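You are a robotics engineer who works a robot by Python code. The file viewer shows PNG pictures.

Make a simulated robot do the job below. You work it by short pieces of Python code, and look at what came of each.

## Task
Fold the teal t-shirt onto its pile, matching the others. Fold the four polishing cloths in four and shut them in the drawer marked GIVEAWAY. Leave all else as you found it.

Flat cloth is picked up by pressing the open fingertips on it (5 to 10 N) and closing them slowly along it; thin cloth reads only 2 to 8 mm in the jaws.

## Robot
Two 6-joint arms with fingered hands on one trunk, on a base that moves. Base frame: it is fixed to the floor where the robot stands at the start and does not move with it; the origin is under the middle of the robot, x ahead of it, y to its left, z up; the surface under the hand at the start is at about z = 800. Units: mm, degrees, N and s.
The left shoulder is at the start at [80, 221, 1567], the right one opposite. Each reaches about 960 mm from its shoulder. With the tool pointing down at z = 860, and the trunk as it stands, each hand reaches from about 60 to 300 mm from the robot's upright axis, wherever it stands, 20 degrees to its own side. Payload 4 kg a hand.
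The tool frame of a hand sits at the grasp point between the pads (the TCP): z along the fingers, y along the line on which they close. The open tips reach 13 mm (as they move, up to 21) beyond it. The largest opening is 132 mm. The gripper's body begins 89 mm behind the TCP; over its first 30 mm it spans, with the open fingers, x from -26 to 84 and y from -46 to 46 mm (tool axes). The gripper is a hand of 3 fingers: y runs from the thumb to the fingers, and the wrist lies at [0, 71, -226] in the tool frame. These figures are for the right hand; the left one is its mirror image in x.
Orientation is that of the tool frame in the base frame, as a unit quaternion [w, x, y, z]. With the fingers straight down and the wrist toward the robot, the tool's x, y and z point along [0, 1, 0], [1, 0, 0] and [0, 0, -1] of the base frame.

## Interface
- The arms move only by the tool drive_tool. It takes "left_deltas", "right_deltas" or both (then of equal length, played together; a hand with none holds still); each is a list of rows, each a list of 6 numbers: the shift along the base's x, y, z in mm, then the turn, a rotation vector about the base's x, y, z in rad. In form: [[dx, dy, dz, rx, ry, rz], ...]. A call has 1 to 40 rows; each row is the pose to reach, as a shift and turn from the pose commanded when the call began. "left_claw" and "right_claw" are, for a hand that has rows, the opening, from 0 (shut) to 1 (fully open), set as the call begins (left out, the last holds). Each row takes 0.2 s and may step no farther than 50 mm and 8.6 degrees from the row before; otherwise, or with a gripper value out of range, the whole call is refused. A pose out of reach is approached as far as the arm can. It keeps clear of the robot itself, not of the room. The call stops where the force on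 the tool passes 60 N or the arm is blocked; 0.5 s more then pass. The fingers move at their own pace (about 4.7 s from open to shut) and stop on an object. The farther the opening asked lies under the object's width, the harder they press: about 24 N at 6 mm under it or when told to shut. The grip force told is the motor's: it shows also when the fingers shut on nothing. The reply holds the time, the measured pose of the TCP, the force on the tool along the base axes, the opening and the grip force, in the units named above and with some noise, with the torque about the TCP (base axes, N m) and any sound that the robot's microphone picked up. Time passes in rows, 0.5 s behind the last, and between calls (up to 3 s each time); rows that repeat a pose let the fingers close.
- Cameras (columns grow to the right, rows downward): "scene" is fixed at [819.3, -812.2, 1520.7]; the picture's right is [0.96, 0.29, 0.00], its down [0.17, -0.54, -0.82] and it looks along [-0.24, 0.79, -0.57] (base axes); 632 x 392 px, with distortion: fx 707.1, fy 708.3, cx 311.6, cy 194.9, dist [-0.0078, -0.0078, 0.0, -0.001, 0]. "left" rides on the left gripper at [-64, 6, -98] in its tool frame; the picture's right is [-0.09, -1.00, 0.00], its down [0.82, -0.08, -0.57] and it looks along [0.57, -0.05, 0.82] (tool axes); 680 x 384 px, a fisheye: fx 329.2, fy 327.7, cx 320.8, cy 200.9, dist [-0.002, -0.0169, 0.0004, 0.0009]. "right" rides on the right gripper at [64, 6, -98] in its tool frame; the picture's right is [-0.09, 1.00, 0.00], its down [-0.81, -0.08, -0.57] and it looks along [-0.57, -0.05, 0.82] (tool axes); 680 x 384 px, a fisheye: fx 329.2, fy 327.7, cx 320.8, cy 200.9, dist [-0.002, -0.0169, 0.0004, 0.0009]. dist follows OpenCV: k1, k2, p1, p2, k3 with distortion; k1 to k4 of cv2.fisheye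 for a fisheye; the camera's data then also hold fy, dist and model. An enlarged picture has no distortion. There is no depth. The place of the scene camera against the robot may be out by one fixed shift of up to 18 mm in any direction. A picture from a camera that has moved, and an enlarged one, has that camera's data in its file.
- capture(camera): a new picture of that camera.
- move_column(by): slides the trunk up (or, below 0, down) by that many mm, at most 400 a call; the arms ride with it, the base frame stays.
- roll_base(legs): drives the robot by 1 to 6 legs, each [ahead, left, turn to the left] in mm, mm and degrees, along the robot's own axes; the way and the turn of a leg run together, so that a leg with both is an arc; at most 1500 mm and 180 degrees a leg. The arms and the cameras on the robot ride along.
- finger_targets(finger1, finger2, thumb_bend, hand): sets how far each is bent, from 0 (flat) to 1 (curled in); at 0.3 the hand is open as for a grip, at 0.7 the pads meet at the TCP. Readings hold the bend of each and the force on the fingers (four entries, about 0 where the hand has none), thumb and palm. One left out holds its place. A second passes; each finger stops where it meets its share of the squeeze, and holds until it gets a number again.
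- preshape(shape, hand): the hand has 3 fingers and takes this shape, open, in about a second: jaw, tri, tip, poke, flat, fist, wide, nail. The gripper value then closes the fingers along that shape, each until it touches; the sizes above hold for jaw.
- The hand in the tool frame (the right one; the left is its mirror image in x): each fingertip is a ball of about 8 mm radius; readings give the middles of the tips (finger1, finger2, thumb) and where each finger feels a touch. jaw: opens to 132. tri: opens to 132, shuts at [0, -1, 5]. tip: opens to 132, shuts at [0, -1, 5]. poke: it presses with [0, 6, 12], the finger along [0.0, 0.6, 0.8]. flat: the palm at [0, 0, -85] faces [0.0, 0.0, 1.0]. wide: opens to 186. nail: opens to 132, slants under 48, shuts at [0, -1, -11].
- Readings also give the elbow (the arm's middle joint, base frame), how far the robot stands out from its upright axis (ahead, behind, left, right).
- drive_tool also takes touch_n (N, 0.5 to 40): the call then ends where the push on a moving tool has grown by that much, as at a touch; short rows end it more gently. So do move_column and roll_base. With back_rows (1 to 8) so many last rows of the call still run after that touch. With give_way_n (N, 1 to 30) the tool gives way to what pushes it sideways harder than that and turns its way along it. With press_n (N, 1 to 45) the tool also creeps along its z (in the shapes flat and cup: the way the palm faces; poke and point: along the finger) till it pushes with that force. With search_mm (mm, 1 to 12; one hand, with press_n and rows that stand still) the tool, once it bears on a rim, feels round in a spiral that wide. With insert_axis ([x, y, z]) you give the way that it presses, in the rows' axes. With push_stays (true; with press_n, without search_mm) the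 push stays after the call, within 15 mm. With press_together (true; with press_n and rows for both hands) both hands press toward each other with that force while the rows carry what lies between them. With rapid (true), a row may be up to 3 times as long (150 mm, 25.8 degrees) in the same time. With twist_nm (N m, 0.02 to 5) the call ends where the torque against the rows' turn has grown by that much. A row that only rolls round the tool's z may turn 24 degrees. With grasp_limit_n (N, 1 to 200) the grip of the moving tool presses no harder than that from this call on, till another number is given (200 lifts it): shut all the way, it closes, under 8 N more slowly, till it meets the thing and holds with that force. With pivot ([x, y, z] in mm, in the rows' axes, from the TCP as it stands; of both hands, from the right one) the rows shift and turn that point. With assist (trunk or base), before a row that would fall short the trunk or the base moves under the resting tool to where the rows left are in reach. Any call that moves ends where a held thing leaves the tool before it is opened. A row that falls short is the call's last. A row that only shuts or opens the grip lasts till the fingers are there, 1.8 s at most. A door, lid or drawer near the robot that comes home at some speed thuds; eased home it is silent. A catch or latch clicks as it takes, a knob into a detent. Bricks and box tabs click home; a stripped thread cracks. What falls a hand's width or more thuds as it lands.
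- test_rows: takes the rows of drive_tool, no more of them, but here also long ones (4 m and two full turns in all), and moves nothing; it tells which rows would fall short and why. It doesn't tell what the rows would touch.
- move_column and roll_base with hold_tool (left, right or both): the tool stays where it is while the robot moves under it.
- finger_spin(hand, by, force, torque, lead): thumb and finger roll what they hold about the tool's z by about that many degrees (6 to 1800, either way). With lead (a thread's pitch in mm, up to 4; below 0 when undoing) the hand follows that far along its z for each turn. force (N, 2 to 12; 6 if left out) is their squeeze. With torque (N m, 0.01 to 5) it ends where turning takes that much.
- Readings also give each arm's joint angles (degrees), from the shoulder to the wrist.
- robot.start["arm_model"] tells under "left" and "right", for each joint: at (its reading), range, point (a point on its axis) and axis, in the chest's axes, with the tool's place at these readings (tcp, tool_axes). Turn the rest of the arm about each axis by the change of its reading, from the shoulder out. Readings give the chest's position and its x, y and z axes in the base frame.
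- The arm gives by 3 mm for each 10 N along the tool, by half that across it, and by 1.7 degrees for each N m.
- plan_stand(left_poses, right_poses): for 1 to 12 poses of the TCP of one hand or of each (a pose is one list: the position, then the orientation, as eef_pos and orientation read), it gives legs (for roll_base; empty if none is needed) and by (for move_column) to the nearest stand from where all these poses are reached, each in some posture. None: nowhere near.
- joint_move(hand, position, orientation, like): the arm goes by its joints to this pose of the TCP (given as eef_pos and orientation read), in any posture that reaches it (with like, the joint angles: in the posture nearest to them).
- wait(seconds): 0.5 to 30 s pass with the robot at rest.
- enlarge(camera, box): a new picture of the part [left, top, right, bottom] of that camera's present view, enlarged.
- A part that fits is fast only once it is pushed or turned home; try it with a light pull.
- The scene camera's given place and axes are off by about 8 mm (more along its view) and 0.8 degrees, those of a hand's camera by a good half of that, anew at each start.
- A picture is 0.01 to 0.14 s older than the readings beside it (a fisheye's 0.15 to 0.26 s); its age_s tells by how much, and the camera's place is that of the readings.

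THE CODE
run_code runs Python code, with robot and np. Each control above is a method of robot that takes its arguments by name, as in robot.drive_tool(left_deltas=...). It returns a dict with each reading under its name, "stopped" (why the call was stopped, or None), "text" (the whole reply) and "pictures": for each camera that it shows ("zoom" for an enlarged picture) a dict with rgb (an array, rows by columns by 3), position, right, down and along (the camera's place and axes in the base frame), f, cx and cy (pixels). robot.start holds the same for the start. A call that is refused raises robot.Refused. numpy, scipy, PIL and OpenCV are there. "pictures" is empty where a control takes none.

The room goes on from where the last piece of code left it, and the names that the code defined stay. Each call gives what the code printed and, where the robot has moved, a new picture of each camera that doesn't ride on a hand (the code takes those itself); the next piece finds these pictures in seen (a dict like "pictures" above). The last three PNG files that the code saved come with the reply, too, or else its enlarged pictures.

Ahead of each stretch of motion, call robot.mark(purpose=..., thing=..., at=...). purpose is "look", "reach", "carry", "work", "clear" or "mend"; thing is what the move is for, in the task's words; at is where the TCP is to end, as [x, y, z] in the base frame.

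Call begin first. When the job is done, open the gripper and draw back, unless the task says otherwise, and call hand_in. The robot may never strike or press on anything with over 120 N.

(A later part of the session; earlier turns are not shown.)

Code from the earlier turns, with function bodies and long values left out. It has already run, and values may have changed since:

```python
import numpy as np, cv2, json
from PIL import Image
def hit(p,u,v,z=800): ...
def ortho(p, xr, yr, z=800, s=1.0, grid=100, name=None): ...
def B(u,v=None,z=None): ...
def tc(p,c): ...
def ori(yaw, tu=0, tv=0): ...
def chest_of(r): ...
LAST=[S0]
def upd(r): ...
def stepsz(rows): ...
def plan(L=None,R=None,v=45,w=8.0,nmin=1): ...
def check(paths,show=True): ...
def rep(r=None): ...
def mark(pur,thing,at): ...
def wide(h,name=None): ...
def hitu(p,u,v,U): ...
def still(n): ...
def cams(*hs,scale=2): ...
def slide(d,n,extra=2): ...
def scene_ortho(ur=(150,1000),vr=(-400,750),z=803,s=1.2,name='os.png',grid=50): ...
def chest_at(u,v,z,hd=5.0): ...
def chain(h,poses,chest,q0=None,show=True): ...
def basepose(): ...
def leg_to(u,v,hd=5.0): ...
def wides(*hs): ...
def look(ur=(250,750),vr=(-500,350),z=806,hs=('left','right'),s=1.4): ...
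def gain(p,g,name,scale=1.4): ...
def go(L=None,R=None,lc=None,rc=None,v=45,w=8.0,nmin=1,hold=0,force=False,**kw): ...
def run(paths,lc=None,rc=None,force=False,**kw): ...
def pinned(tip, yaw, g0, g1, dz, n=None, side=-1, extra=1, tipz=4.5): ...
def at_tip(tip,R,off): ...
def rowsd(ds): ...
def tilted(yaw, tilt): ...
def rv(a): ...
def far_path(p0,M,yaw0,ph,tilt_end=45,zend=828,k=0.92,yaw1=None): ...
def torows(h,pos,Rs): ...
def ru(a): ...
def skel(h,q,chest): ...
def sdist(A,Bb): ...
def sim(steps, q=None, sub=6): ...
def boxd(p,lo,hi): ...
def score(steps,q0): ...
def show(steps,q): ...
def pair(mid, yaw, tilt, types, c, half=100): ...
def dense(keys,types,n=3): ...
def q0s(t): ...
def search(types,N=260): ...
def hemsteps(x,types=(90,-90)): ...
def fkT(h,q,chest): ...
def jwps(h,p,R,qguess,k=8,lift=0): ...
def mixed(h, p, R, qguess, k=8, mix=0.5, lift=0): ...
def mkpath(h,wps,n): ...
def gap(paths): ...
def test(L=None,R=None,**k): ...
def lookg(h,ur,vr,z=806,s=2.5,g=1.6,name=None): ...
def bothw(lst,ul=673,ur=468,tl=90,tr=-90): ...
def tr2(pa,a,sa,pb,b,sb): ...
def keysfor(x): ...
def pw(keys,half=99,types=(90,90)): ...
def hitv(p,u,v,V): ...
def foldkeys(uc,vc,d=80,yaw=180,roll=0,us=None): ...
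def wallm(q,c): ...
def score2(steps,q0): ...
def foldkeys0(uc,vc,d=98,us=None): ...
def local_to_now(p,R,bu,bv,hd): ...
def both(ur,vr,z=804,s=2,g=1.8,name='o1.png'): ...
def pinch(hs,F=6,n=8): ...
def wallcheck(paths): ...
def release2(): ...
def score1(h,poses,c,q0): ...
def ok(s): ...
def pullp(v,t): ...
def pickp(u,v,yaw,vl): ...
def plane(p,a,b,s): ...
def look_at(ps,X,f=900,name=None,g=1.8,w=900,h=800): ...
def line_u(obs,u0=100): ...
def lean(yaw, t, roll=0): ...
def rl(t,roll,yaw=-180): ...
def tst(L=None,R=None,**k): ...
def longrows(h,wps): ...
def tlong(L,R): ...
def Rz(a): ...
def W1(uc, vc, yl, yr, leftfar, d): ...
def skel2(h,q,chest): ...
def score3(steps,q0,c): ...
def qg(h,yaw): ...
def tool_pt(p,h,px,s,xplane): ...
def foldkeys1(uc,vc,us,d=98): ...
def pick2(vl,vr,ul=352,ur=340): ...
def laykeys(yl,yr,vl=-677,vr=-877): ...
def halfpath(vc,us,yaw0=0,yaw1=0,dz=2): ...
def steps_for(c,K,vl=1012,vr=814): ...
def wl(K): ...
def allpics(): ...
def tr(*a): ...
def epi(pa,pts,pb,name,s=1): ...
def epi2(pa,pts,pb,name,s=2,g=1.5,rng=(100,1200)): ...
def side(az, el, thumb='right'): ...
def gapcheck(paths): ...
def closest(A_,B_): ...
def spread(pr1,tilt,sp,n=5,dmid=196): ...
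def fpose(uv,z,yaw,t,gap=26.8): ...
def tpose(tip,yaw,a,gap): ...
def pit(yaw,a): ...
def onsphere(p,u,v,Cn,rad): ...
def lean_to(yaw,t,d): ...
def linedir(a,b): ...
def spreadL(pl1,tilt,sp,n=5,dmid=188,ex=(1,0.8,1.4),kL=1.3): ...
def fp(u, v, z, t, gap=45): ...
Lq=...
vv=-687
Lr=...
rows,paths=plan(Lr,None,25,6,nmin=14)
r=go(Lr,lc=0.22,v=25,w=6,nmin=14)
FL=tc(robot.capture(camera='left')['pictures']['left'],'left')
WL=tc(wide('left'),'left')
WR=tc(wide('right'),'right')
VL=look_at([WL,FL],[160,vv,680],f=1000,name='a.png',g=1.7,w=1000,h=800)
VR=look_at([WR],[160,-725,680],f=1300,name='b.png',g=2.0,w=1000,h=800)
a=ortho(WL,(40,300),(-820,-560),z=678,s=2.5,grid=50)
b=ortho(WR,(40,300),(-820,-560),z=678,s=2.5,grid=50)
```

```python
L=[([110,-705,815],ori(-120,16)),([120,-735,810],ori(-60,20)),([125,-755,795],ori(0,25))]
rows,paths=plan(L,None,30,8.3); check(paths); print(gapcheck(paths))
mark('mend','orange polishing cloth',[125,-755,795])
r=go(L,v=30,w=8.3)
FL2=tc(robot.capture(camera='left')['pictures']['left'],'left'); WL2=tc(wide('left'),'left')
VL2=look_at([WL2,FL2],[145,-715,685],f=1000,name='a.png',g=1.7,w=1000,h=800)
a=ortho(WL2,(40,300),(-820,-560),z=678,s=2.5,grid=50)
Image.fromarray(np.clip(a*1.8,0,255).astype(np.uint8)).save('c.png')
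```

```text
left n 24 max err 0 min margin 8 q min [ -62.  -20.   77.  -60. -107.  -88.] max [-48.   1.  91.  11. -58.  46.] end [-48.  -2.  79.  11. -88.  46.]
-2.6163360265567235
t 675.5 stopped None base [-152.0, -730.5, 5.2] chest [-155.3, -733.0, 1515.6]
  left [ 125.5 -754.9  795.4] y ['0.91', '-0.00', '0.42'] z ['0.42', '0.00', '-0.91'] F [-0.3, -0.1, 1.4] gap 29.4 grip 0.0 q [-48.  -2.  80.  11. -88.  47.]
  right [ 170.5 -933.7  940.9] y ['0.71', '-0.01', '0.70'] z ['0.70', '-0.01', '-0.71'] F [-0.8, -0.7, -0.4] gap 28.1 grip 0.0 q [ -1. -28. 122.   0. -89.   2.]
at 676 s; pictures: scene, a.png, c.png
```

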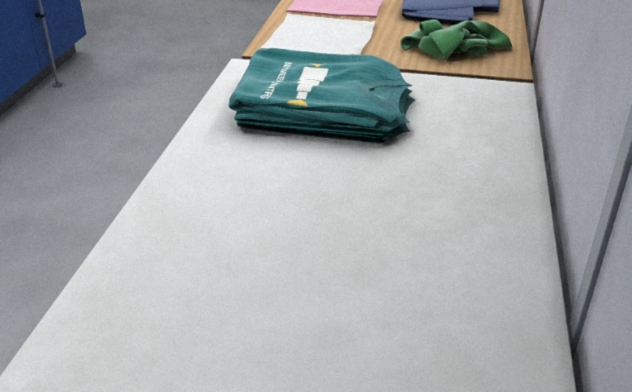

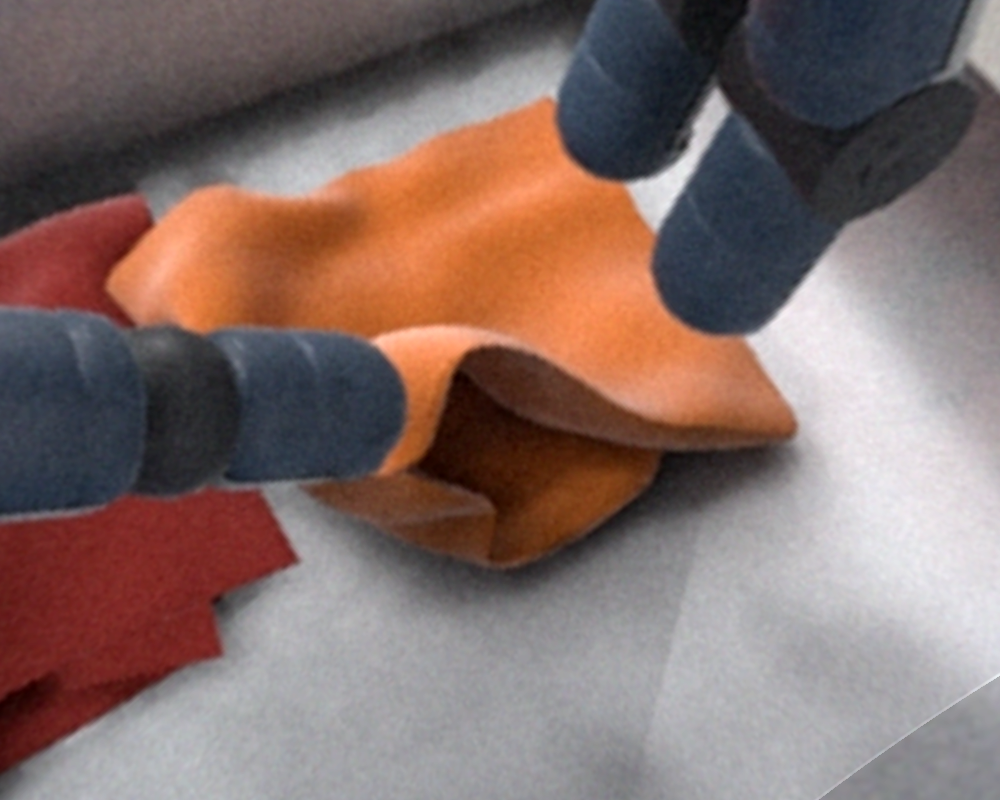

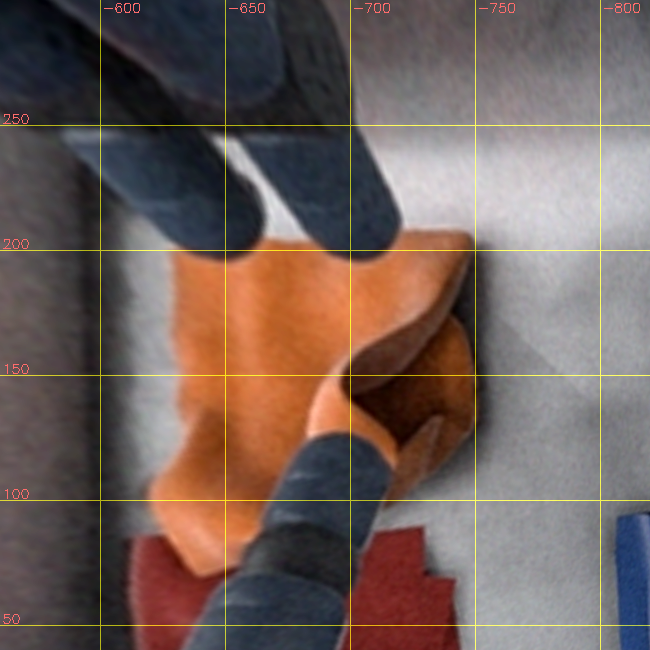

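```python
for nm,a in [('bulge top',((VL2,470,348),(VL,678,245))),('bulge top2',((VL2,470,348),(VR,405,340))),('near corner',((VL2,388,473),(VL,808,385))),('near corner2',((VR,335,430),(VL,808,385))),('low kink',((VL2,497,567),(VR,410,505))),('pleat',((VL2,492,505),(VR,408,462))),('far corner',((VL2,795,432),(VR,665,418))),('far corner',((VL2,795,432),(VL,600,175))),('far-left',((VL2,552,98),(VL,185,377))),('near-left',((VL2,107,285),(VL,485,815)))]:
    print(nm,end=' '); tr(*a)
FR=tc(robot.capture(camera='right')['pictures']['right'],'right'); WR=tc(wide('right'),'right')
look_at([WL2,FL2],[130,-735,690],f=2000,name='a.png',g=2.2,w=1000,h=800);
```

```text
bulge top [ 140.4 -722.9  732. ] [6.6 6.6]
bulge top2 [ 137.8 -714.8  713.7] [0.7 0.7]
near corner [ 112.9 -734.7  714.7] [0.4 0.4]
near corner2 [ 112.3 -733.2  717.2] [0.2 0.2]
low kink [ 121.1 -765.9  734.3] [0.6 0.6]
pleat [ 124.5 -756.2  735.5] [0.6 0.6]
far corner [ 196.5 -753.7  696.1] [0.2 0.2]
far corner [ 206.3 -748.4  680.6] [1.8 1.8]
far-left [ 206.8 -622.7  673.1] [3.4 3.4]
near-left [  74.5 -637.2  677. ] [4.9 4.9]
at 676 s; pictures: a.png
```

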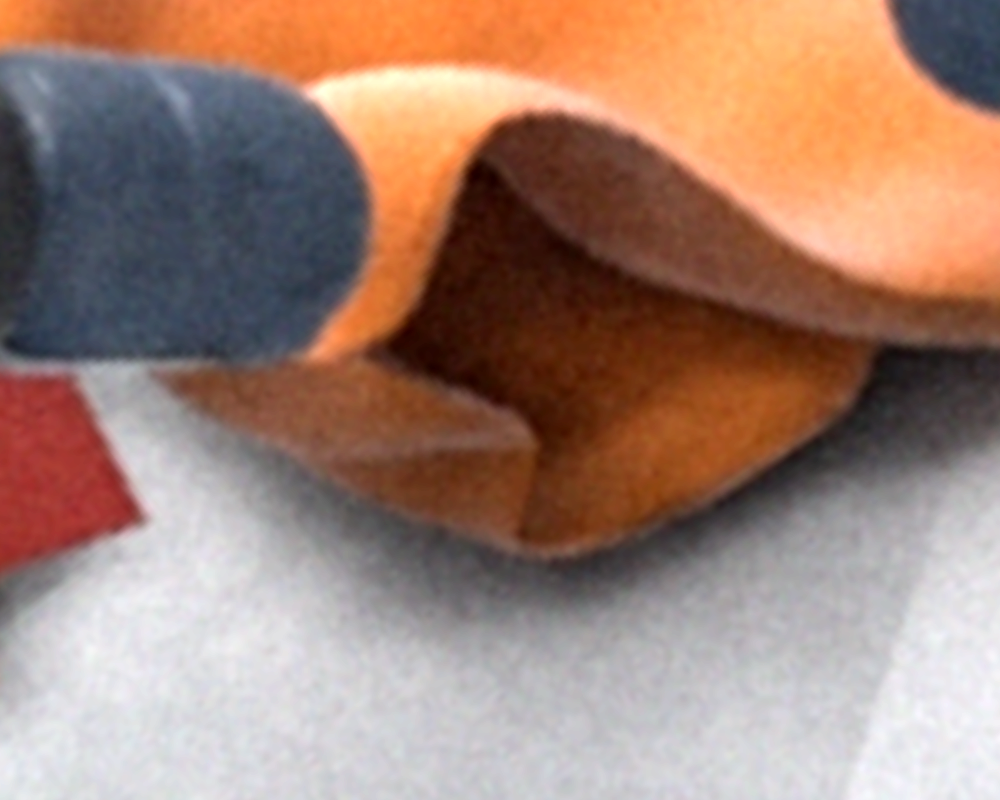

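```python
L=[([100,-730,745],ori(0,36)),([97,-723,716],ori(0,40)),([106,-723,708],ori(0,40))]
rows,paths=plan(L,None,18,5); check(paths); print(gapcheck(paths))
R_=ori(0,40); print([ (np.array([106,-723,708])+R_@np.array(t)).round() for t in ([12,23,5],[-12,23,5],[0,-23,4])])
mark('mend','orange polishing cloth',[106,-723,708])
r=go(L,v=18,w=5,touch_n=5)
FL3=tc(robot.capture(camera='left')['pictures']['left'],'left'); WL3=tc(wide('left'),'left')
VL3=look_at([WL3,FL3],[125,-725,700],f=800,name='a.png',g=1.8,w=1000,h=800)
```

```text
left n 8 max err 0 min margin 29 q min [-56.  -7.  63.   0. -86.  47.] max [-48.  -3.  80.  10. -58.  56.] end [-55.  -5.  63.   0. -58.  55.]
37.90067041672843
[array([ 127., -711.,  719.]), array([ 127., -735.,  719.]), array([  91., -723.,  690.])]
t 680.2 stopped None base [-152.0, -730.5, 5.2] chest [-155.3, -733.1, 1515.6]
  left [ 106.1 -723.4  708.1] y ['0.77', '0.00', '0.64'] z ['0.64', '-0.00', '-0.77'] F [-0.4, -0.3, 2.2] gap 29.4 grip 0.1 q [-56.  -5.  64.   0. -58.  56.]
  right [ 170.5 -933.7  940.9] y ['0.71', '-0.01', '0.70'] z ['0.70', '-0.01', '-0.71'] F [-0.2, -1.1, 0.1] gap 28.1 grip 0.0 q [ -1. -28. 122.   0. -89.   2.]
at 680 s; pictures: scene, a.png
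```

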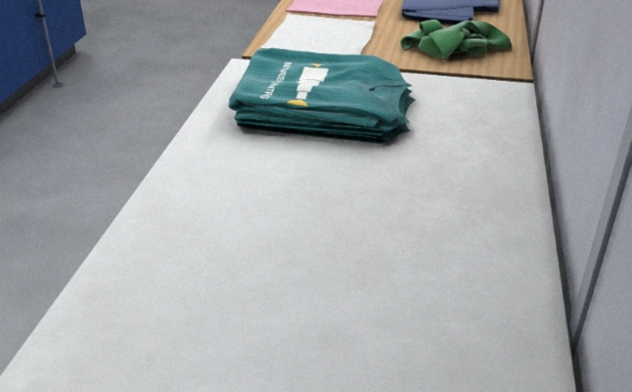

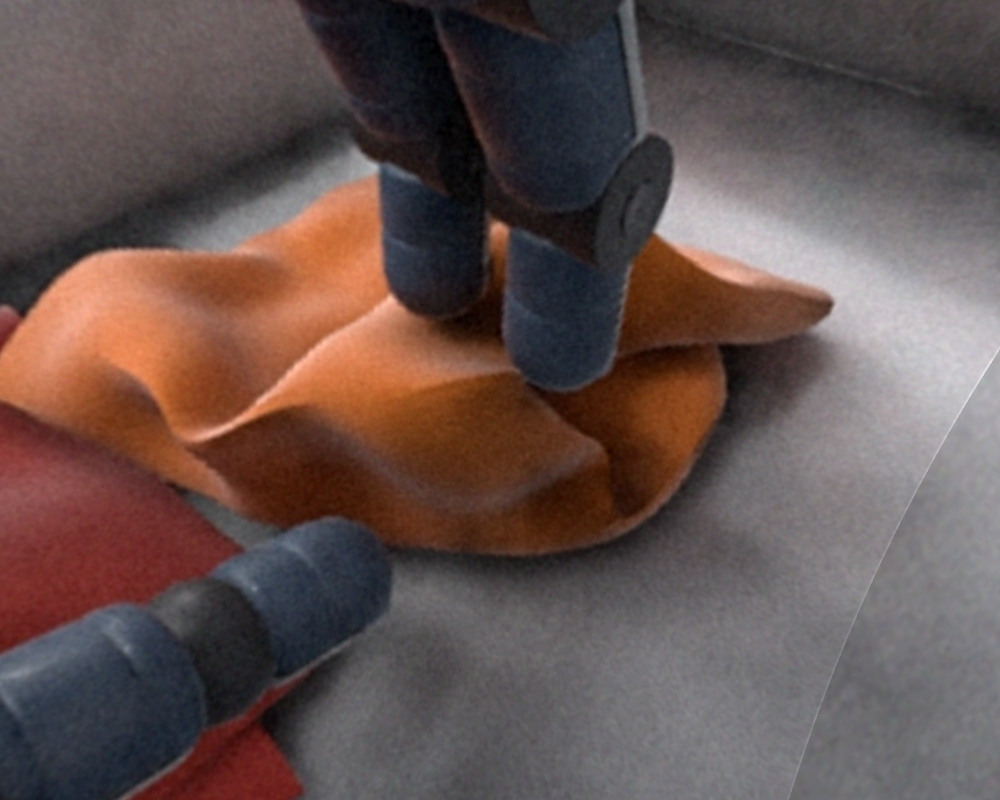

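```python
d=B([8,-1,-2]); rows=[list(map(float,np.r_[d*min(1,(i+1)/2),0,0,0])) for i in range(6)]
r=upd(robot.drive_tool(left_deltas=rows,left_claw=0,grasp_limit_n=12)); rep(r); print(r['left_fingertips'])
FL3=tc(robot.capture(camera='left')['pictures']['left'],'left'); WL3=tc(wide('left'),'left')
VL3=look_at([WL3,FL3],[125,-725,700],f=800,name='a.png',g=1.8,w=1000,h=800)
```

```text
t 681.9 stopped None base [-152.0, -730.5, 5.2] chest [-155.4, -733.0, 1515.6]
  left [ 113.9 -724.8  705.8] y ['0.77', '0.00', '0.64'] z ['0.64', '-0.00', '-0.77'] F [-0.7, 0.2, 2.0] gap 0.0 grip 5.4 q [-54.  -4.  62.   0. -58.  54.]
  right [ 170.4 -933.7  941. ] y ['0.71', '-0.01', '0.70'] z ['0.70', '-0.01', '-0.71'] F [-0.4, -0.6, -0.1] gap 28.1 grip 0.0 q [ -1. -28. 122.   0. -89.   2.]
[[-12.7, 4.3, 6.9], [12.0, 6.7, 6.6], [0.3, -10.9, 6.2]]
at 682 s; pictures: scene, a.png
```

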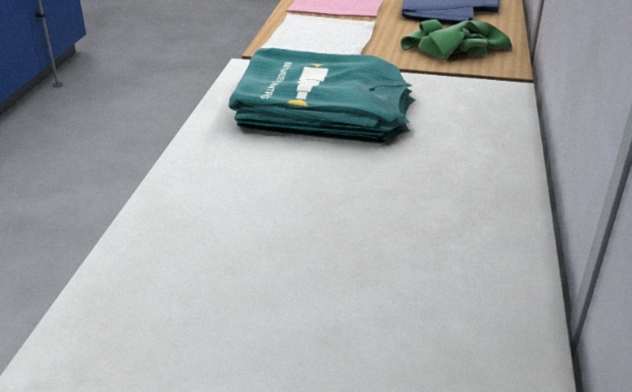

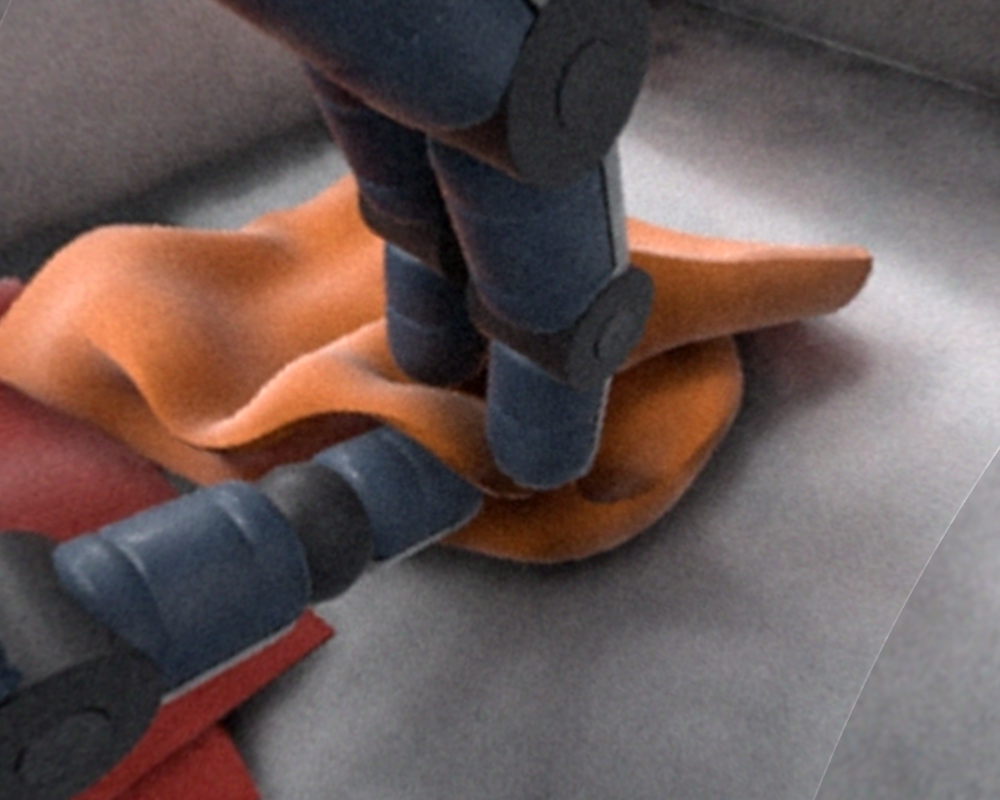

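```python
mark('mend','orange polishing cloth',[90,-732,703])
r=go([([102,-729,706],ori(0,40)),([90,-732,703],ori(0,40))],v=8,w=5); print(r['left_fingertips'])
FL3=tc(robot.capture(camera='left')['pictures']['left'],'left'); WL3=tc(wide('left'),'left')
VL3=look_at([WL3,FL3],[125,-725,690],f=800,name='a.png',g=1.8,w=1000,h=800)
FR=tc(robot.capture(camera='right')['pictures']['right'],'right'); WR=tc(wide('right'),'right')
VR=look_at([WR],[160,-725,680],f=1300,name='b.png',g=2.0,w=1000,h=800)
```

```text
t 684.0 stopped None base [-152.0, -730.5, 5.2] chest [-155.4, -733.1, 1515.6]
  left [  90.4 -731.5  702.5] y ['0.76', '0.00', '0.65'] z ['0.65', '0.00', '-0.76'] F [0.4, -0.3, 2.2] gap 0.0 grip 11.7 q [-60.  -5.  62.  -0. -57.  60.]
  right [ 170.4 -933.7  941. ] y ['0.71', '-0.01', '0.70'] z ['0.70', '-0.01', '-0.71'] F [-0.7, -1.1, 0.2] gap 28.1 grip 0.2 q [ -1. -28. 122.   0. -89.   2.]
[[-11.5, 4.7, 5.5], [12.1, 5.8, 5.8], [-0.5, -9.2, 4.7]]
at 684 s; pictures: scene, a.png, b.png
```

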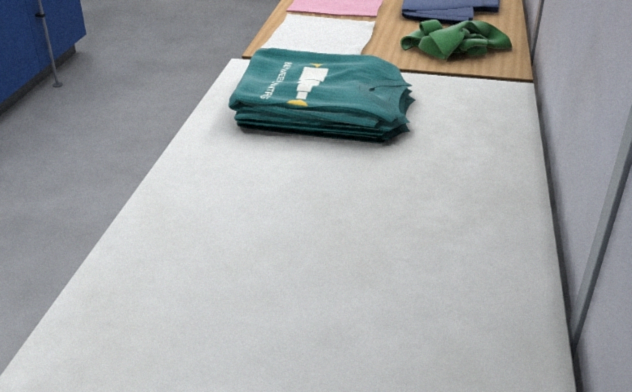

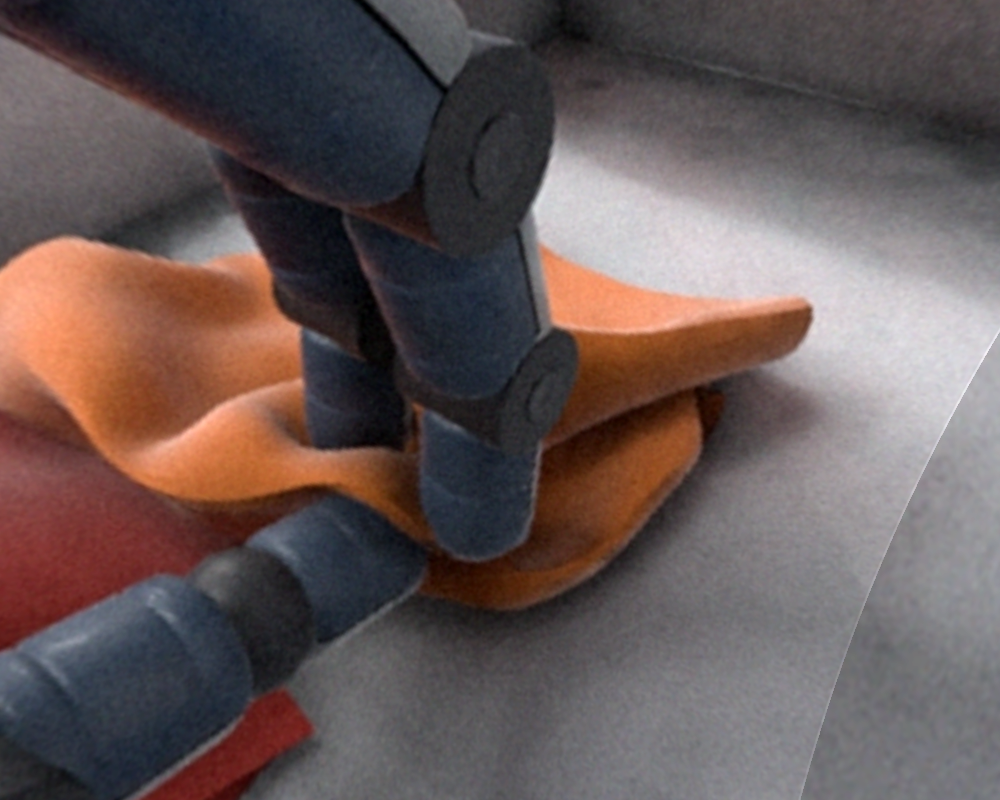

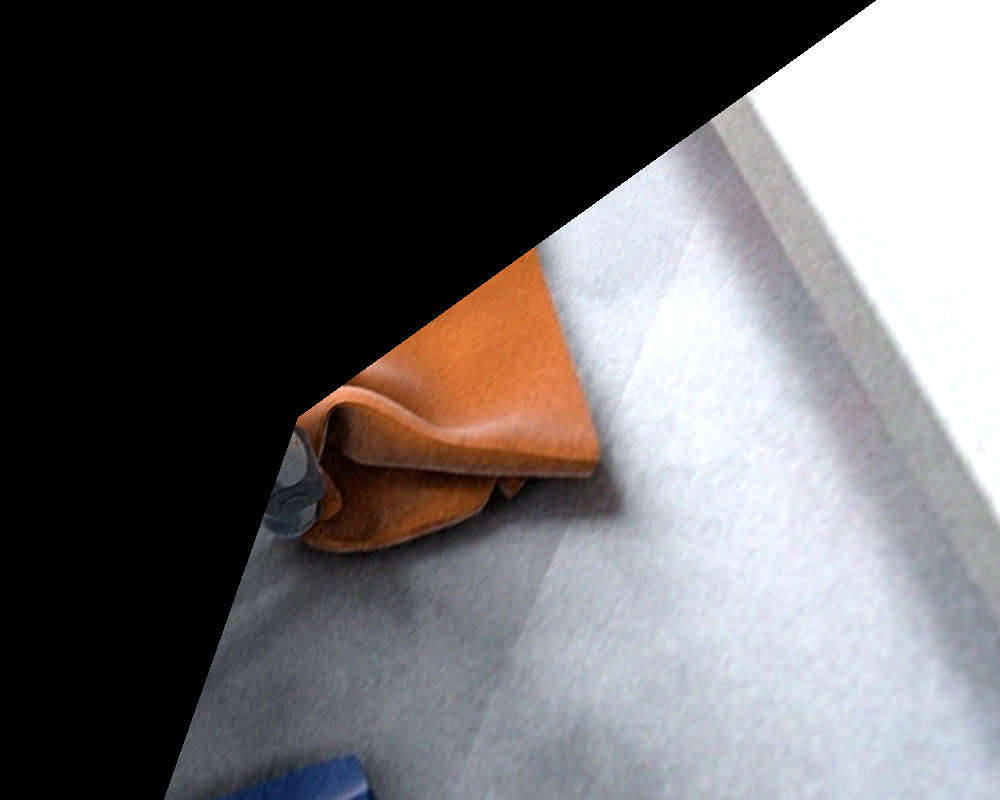

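```python
mark('mend','orange polishing cloth',[115,-735,775])
L=[([88,-732,706],ori(0,36),2),([76,-732,712],ori(0,28),4),([68,-732,730],ori(0,20),6),([95,-735,775],ori(0,14),9)]
rows,paths=plan(L,None,22,5,nmin=10); check(paths); print(gapcheck(paths))
r=go(L,lc=0.36,v=22,w=5,nmin=10)
FL3=tc(robot.capture(camera='left')['pictures']['left'],'left'); WL3=tc(wide('left'),'left')
VL3=look_at([WL3,FL3],[125,-705,680],f=1000,name='a.png',g=1.8,w=1000,h=800)
a=ortho(WL3,(20,280),(-820,-560),z=678,s=2.5,grid=50)
Image.fromarray(np.clip(a*1.8,0,255).astype(np.uint8)).save('c.png')
FR=tc(robot.capture(camera='right')['pictures']['right'],'right'); WR=tc(wide('right'),'right')
VR=look_at([WR],[160,-725,680],f=1300,name='b.png',g=2.0,w=1000,h=800)
```

```text
left n 10 max err 0 min margin 21 q min [-59.  -4.  61.   1. -94.  42.] max [-44.  -1.  76.  18. -58.  58.] end [-44.  -1.  76.  18. -94.  42.]
55.28166651102836
t 686.6 stopped None base [-152.0, -730.5, 5.2] chest [-155.1, -733.1, 1515.6]
  left [  95.3 -734.9  775.5] y ['0.97', '-0.01', '0.24'] z ['0.24', '-0.00', '-0.97'] F [-0.2, -0.2, 0.0] gap 47.7 grip 0.0 q [-44.  -2.  76.  18. -94.  42.]
  right [ 170.5 -933.7  940.9] y ['0.71', '-0.01', '0.70'] z ['0.70', '-0.01', '-0.71'] F [-0.7, -0.9, -0.1] gap 28.1 grip 0.1 q [ -1. -28. 122.   0. -89.   2.]
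at 687 s; pictures: scene, a.png, c.png, b.png
```

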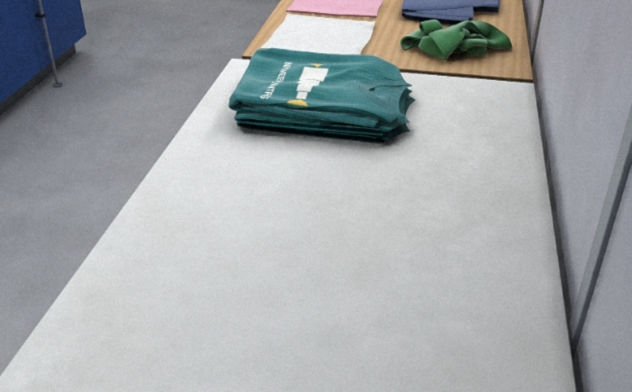

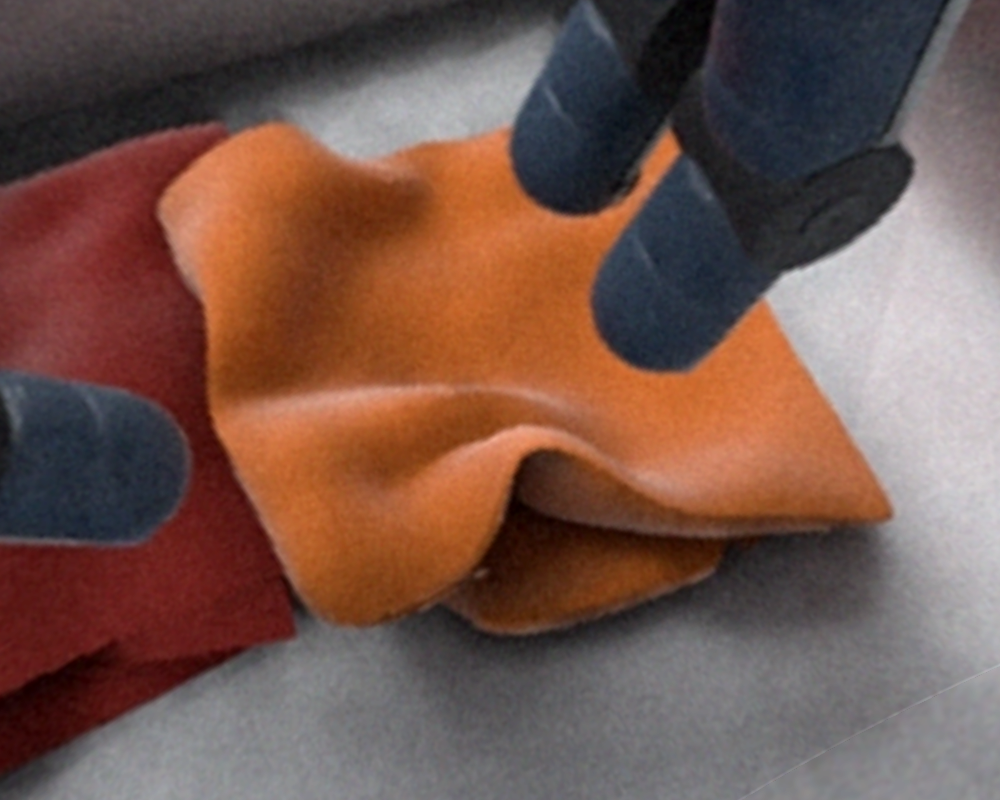

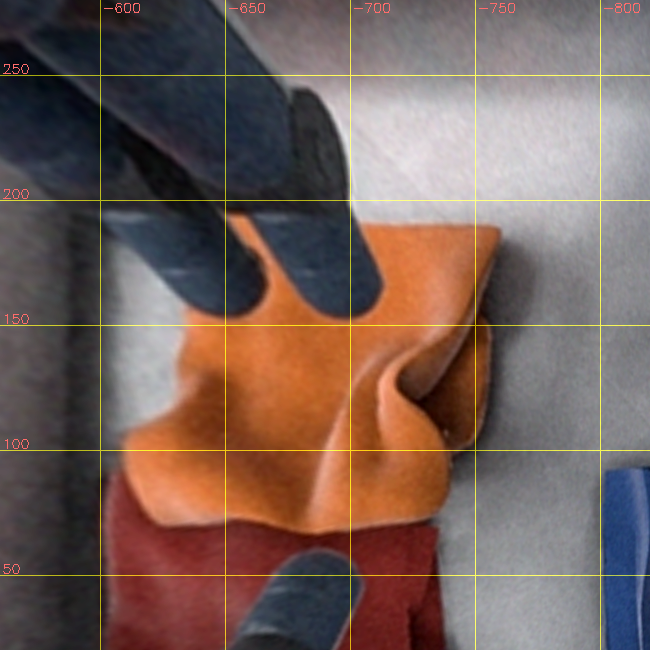

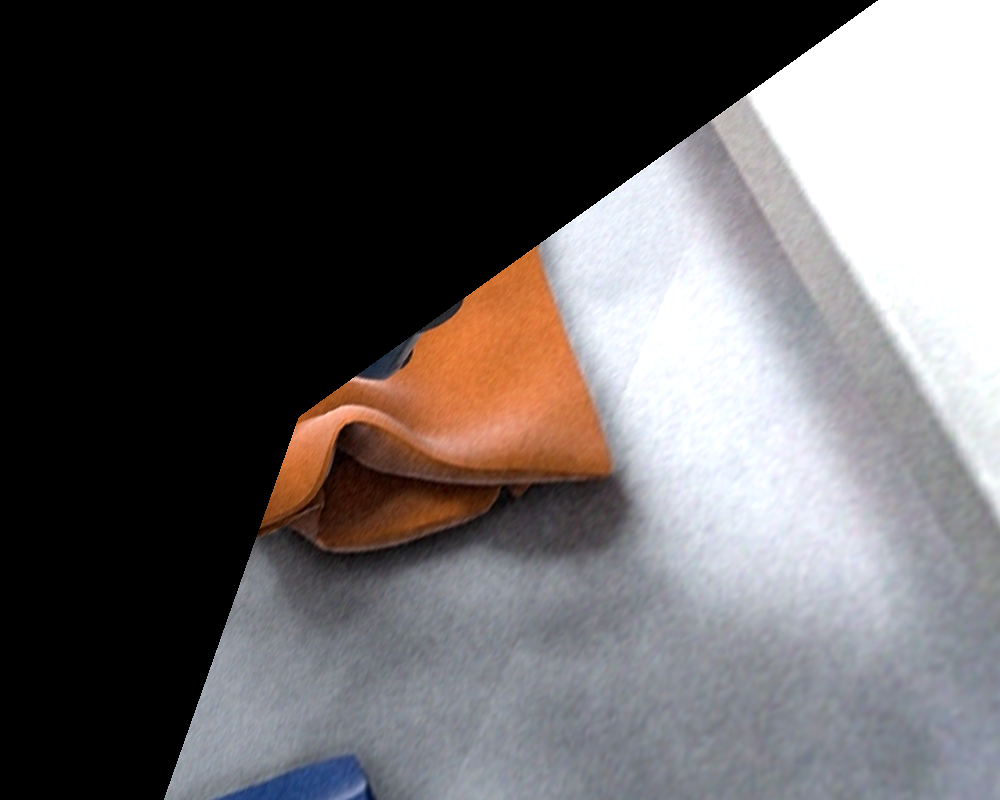

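```python
for nm,pt,pr_ in [('hump',(535,428),(350,408)),('far corner',(890,517),(612,472)),('lower end',(715,570),(495,510)),('low kink',(500,632),(328,549)),('near corner',(335,625),None)]:
    print(nm,[hitv(VL3,*pt,v_).round() for v_ in (-735,-745,-755)],hit(VL3,*pt,z=673).round())
    if pr_: tr((VL3,*pt),(VR,*pr_))
print(VL3['position'],VR['position'])
print('red corner',hit(VL3,295,637,z=676).round())
c=chest_of(LAST[0])
chain('left',[(np.array([u,-735,z]),ori(0,t)) for u,z,t in [(135,730,6),(138,690,3),(122,687,2),(150,687,2)]],c)
```

```text
hump [array([ 118., -735.,  730.]), array([ 113., -745.,  754.]), array([ 108., -755.,  778.])] [ 131. -711.  673.]
[ 116.7 -737.9  736.5] [0.3 0.3]
far corner [array([ 262., -735.,  536.]), array([ 233., -745.,  593.]), array([ 203., -755.,  650.])] [ 191. -759.  673.]
[ 175.9 -764.1  701.3] [0.1 0.1]
lower end [array([ 184., -735.,  573.]), array([ 168., -745.,  624.]), array([ 151., -755.,  674.])] [ 152. -755.  673.]
[ 145.3 -758.7  691.1] [0.5 0.5]
low kink [array([ 112., -735.,  610.]), array([ 108., -745.,  654.]), array([ 104., -755.,  699.])] [ 106. -749.  673.]
[ 101.7 -757.9  707.2] [1.5 1.5]
near corner [array([  76., -735.,  673.]), array([  78., -745.,  707.]), array([  80., -755.,  740.])] [  76. -735.  673.]
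[  87.2 -793.8  871. ] [ 102.6 -869.8 1016.4]
red corner [  69. -735.  676.]
   left [ 135 -735  730] [-36.  13.  48.  19. -90.  31.] e 0 m 25 elbow [ -45. -568. 1160.] wrist [ 182. -735.  962.]
   left [ 138 -735  690] [-35.  26.  18.  21. -77.  24.] e 9 m 16 elbow [  19. -611. 1196.] wrist [ 193. -732.  925.]
   left [ 122 -735  687] [-36.  27.  14.  22. -75.  24.] e 6 m 12 elbow [  22. -617. 1200.] wrist [ 182. -733.  919.]
   left [ 150 -735  687] [-34.  28.  16.  20. -77.  23.] e 20 m 14 elbow [  29. -612. 1202.] wrist [ 203. -729.  929.]
at 687 s; pictures: none, as the robot has not moved
```

```python
L=[([146,-737,785],ori(0,-2))]
rows,paths=plan(L,None,12,4); check(paths); print(gapcheck(paths))
cl=chest_at(*basepose()[0],1515.6-65,basepose()[1])
chain('left',[(np.array([u,-737,z]),ori(0,t)) for u,z,t in [(146,720,-2),(146,686,-3),(142,686,-3)]],cl)
mark('mend','orange polishing cloth',[146,-737,688])
r=go(L,lc=0.095,v=12,w=4)
r=upd(robot.move_column(by=-65,touch_n=5)); rep(r)
FL3=tc(robot.capture(camera='left')['pictures']['left'],'left'); WL3=tc(wide('left'),'left')
VL3=look_at([WL3,FL3],[135,-725,690],f=800,name='a.png',g=1.8,w=1000,h=800)
```

```text
left n 7 max err 0 min margin 10 q min [ -42.   -0.   55.   18. -105.   32.] max [-33.  15.  75.  22. -95.  40.] end [ -33.   15.   55.   22. -105.   32.]
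56.57910917791378
   left [ 146 -737  720] [ -34.   15.   55.   23. -105.   33.] e 0 m 10 elbow [ -31. -566. 1098.] wrist [ 225. -737.  943.]
   left [ 146 -737  686] [-34.  20.  39.  22. -97.  29.] e 0 m 18 elbow [  -2. -585. 1113.] wrist [ 228. -737.  908.]
   left [ 142 -737  686] [-34.  19.  41.  23. -97.  29.] e 0 m 18 elbow [  -7. -583. 1110.] wrist [ 224. -737.  908.]
t 688.4 stopped None base [-152.0, -730.5, 5.2] chest [-154.3, -733.3, 1515.6]
  left [ 145.3 -737.3  784.5] y ['1.00', '-0.00', '-0.03'] z ['-0.03', '0.00', '-1.00'] F [0.0, 0.2, -0.8] gap 12.3 grip 0.1 q [ -34.   14.   56.   22. -106.   33.]
  right [ 170.8 -933.8  940.8] y ['0.71', '-0.01', '0.71'] z ['0.70', '-0.01', '-0.71'] F [-0.7, -0.8, -0.1] gap 28.1 grip 0.1 q [ -1. -28. 122.   0. -89.   2.]
t 693.1 stopped None base [-152.0, -730.5, 5.2] chest [-154.6, -733.3, 1452.9]
  left [ 146.3 -738.1  720.3] y ['1.00', '-0.00', '-0.03'] z ['-0.03', '0.00', '-1.00'] F [-0.1, -0.3, 0.1] gap 12.3 grip 0.1 q [ -34.   14.   56.   22. -105.   33.]
  right [ 170.3 -933.5  876. ] y ['0.71', '-0.01', '0.70'] z ['0.70', '-0.00', '-0.71'] F [-1.1, -0.8, 0.3] gap 28.1 grip 0.1 q [ -1. -28. 122.   0. -89.   2.]
at 693 s; pictures: scene, a.png
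```

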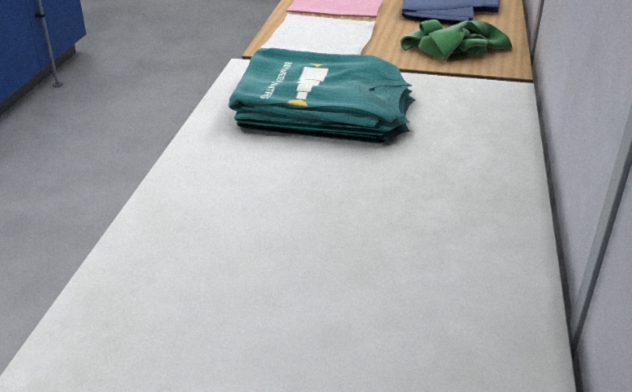

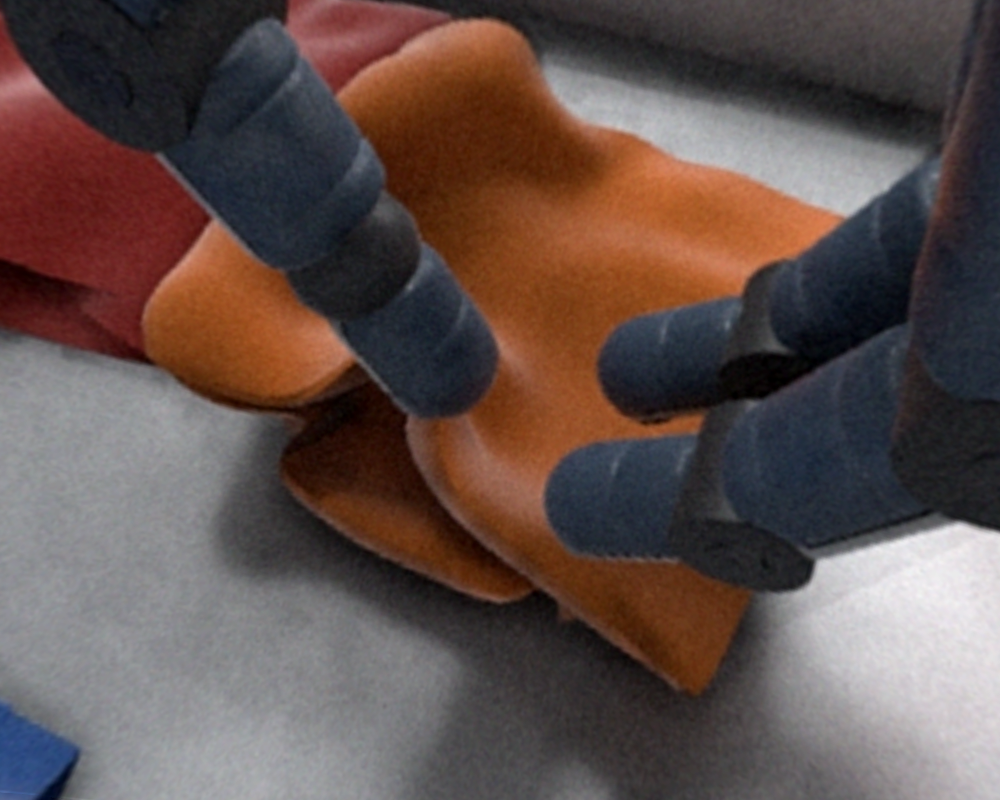

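```python
r=go([([147,-729,714],ori(0,-3)),([147,-728,692],ori(0,-3))],v=10,w=4,touch_n=4)
r=upd(robot.drive_tool(left_deltas=still(4),press_n=3.5)); rep(r)
r=upd(robot.drive_tool(left_deltas=slide([-6,0,0],8,2),left_claw=0.42,press_n=3.5)); rep(r); print(r['left_fingertips'],r['left_finger forces'])
FL3=tc(robot.capture(camera='left')['pictures']['left'],'left'); WL3=tc(wide('left'),'left')
VL3=look_at([WL3,FL3],[135,-715,680],f=600,name='a.png',g=1.8,w=1000,h=800)
```

```text
t 694.9 stopped None base [-152.0, -730.5, 5.2] chest [-154.5, -733.3, 1452.9]
  left [ 146.1 -727.2  691.8] y ['1.00', '0.01', '-0.05'] z ['-0.05', '-0.00', '-1.00'] F [0.5, 0.2, 0.3] gap 12.3 grip 0.1 q [ -32.   17.   45.   22. -100.   29.]
  right [ 170.3 -933.5  876.2] y ['0.71', '-0.01', '0.71'] z ['0.70', '-0.01', '-0.71'] F [-0.9, -0.7, -0.1] gap 28.1 grip 0.1 q [ -1. -28. 122.   0. -88.   2.]
t 696.0 stopped None base [-152.0, -730.6, 5.2] chest [-154.6, -733.3, 1452.9]
  left [ 146.8 -727.4  689.5] y ['1.00', '0.01', '-0.05'] z ['-0.05', '-0.00', '-1.00'] F [0.0, 0.2, 1.4] gap 12.3 grip 0.1 q [-32.  18.  44.  22. -99.  29.]
  right [ 170.2 -933.5  876.1] y ['0.71', '-0.01', '0.71'] z ['0.70', '-0.01', '-0.71'] F [-0.9, -0.7, 0.1] gap 28.1 grip 0.0 q [ -1. -28. 122.   0. -88.   2.]
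t 698.5 stopped None base [-152.0, -730.5, 5.2] chest [-154.8, -733.2, 1452.8]
  left [ 141.  -727.9  687.7] y ['1.00', '0.01', '-0.05'] z ['-0.05', '-0.00', '-1.00'] F [1.1, 0.7, 3.5] gap 34.0 grip 0.6 q [-33.  17.  45.  22. -99.  29.]
  right [ 170.8 -933.6  875.7] y ['0.71', '-0.01', '0.70'] z ['0.70', '-0.00', '-0.71'] F [-0.6, -0.8, 0.4] gap 28.1 grip 0.1 q [ -1. -28. 121.   0. -88.   2.]
[[-12.0, 29.2, 6.0], [12.0, 21.1, 4.6], [-0.4, -24.9, 3.3]] [0.0, 0.0, 0.0, 0.0, 0.1, 0.0]
at 699 s; pictures: scene, a.png
```

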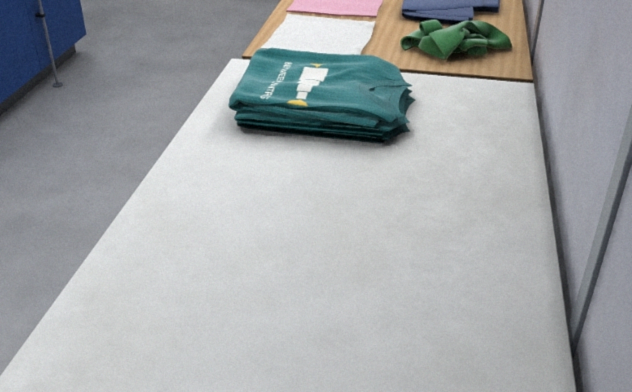

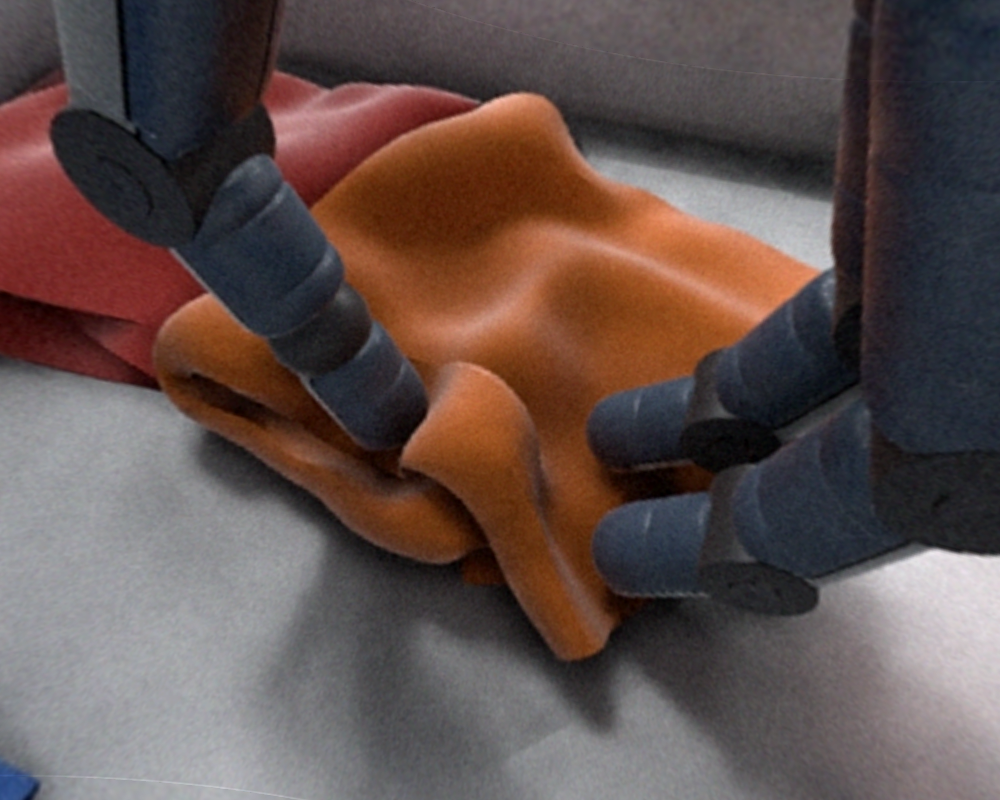

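```python
r=upd(robot.drive_tool(left_deltas=slide([8,-2,0],7,2),left_claw=0.46,press_n=3.5)); rep(r); print(r['left_fingertips'],r['left_finger forces'])
FL3=tc(robot.capture(camera='left')['pictures']['left'],'left'); WL3=tc(wide('left'),'left')
VL3=look_at([WL3,FL3],[135,-715,680],f=600,name='a.png',g=1.8,w=1000,h=800)
a=ortho(WL3,(20,280),(-820,-560),z=678,s=2.5,grid=50)
Image.fromarray(np.clip(a*1.8,0,255).astype(np.uint8)).save('c.png')
```

```text
t 700.7 stopped None base [-152.0, -730.5, 5.2] chest [-154.8, -733.3, 1452.9]
  left [ 148.7 -729.5  688.1] y ['1.00', '0.01', '-0.05'] z ['-0.05', '-0.00', '-1.00'] F [0.9, 0.6, 2.6] gap 46.6 grip 1.0 q [-32.  18.  43.  22. -98.  28.]
  right [ 170.7 -933.7  875.9] y ['0.71', '-0.01', '0.71'] z ['0.70', '-0.01', '-0.71'] F [-0.9, -0.6, 0.0] gap 28.1 grip 0.0 q [ -1. -28. 122.   0. -88.   2.]
[[-12.4, 32.9, 4.8], [12.4, 32.0, 4.6], [0.1, -29.5, 3.1]] [0.0, 0.1, 0.1, 0.0, 0.0, 0.0]
at 701 s; pictures: scene, a.png, c.png
```

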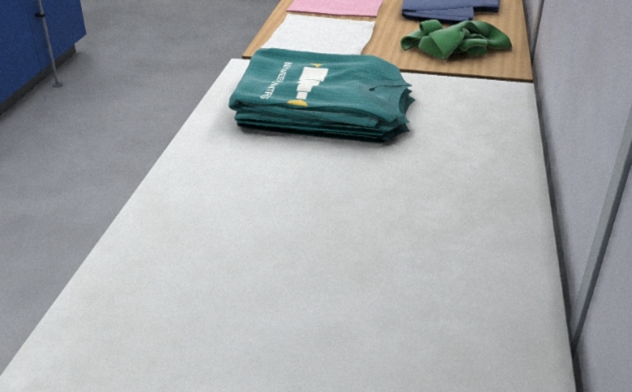

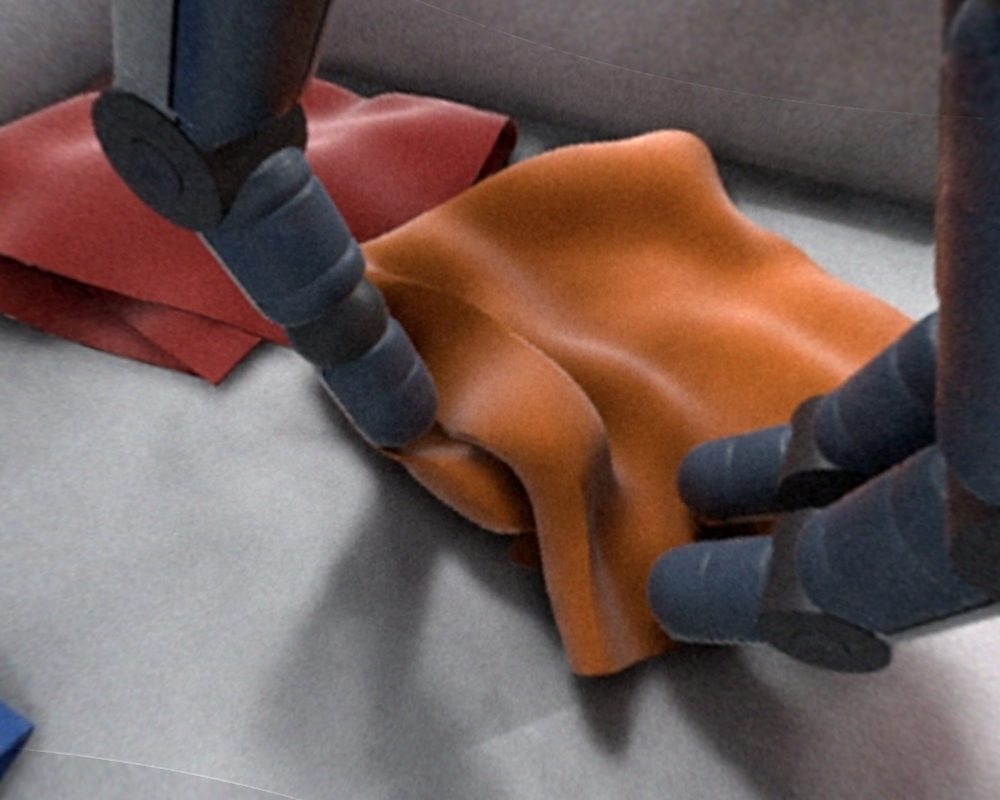

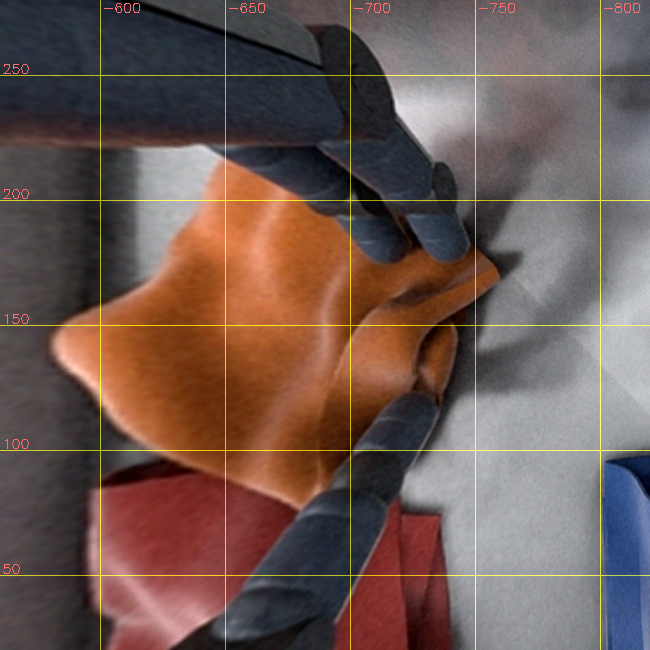

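```python
mark('clear','orange polishing cloth',[105,-765,775])
L=[([146,-730,715],ori(0,0)),([120,-750,760],ori(0,14)),([105,-765,778],ori(0,22))]
rows,paths=plan(L,None,20,5); check(paths); print(gapcheck(paths))
```

```text
left n 8 max err 0 min margin 11 q min [ -50.   -4.   47.   14. -104.   29.] max [-32.  17.  89.  21. -97.  50.] end [-50.  -4.  89.  14. -97.  50.]
27.684670630453255
at 701 s; pictures: none, as the robot has not moved
```

```python
r=go(L,v=20,w=5)
FL4=tc(robot.capture(camera='left')['pictures']['left'],'left'); WL4=tc(wide('left'),'left')
VL4=look_at([WL4,FL4],[140,-690,680],f=1000,name='a.png',g=1.8,w=1000,h=800)
a=ortho(WL4,(20,280),(-820,-560),z=678,s=2.5,grid=50)
Image.fromarray(np.clip(a*1.8,0,255).astype(np.uint8)).save('c.png')
```

```text
t 702.9 stopped None base [-152.0, -730.5, 5.2] chest [-155.3, -733.1, 1452.8]
  left [ 103.8 -764.5  777.9] y ['0.93', '-0.00', '0.37'] z ['0.37', '-0.00', '-0.93'] F [0.0, 0.0, 1.1] gap 60.6 grip 0.2 q [-50.  -4.  90.  14. -98.  50.]
  right [ 170.6 -933.5  876. ] y ['0.71', '-0.01', '0.70'] z ['0.70', '-0.01', '-0.71'] F [-0.5, -0.4, -0.1] gap 28.1 grip 0.0 q [ -1. -28. 121.   0. -88.   2.]
at 703 s; pictures: scene, a.png, c.png
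```

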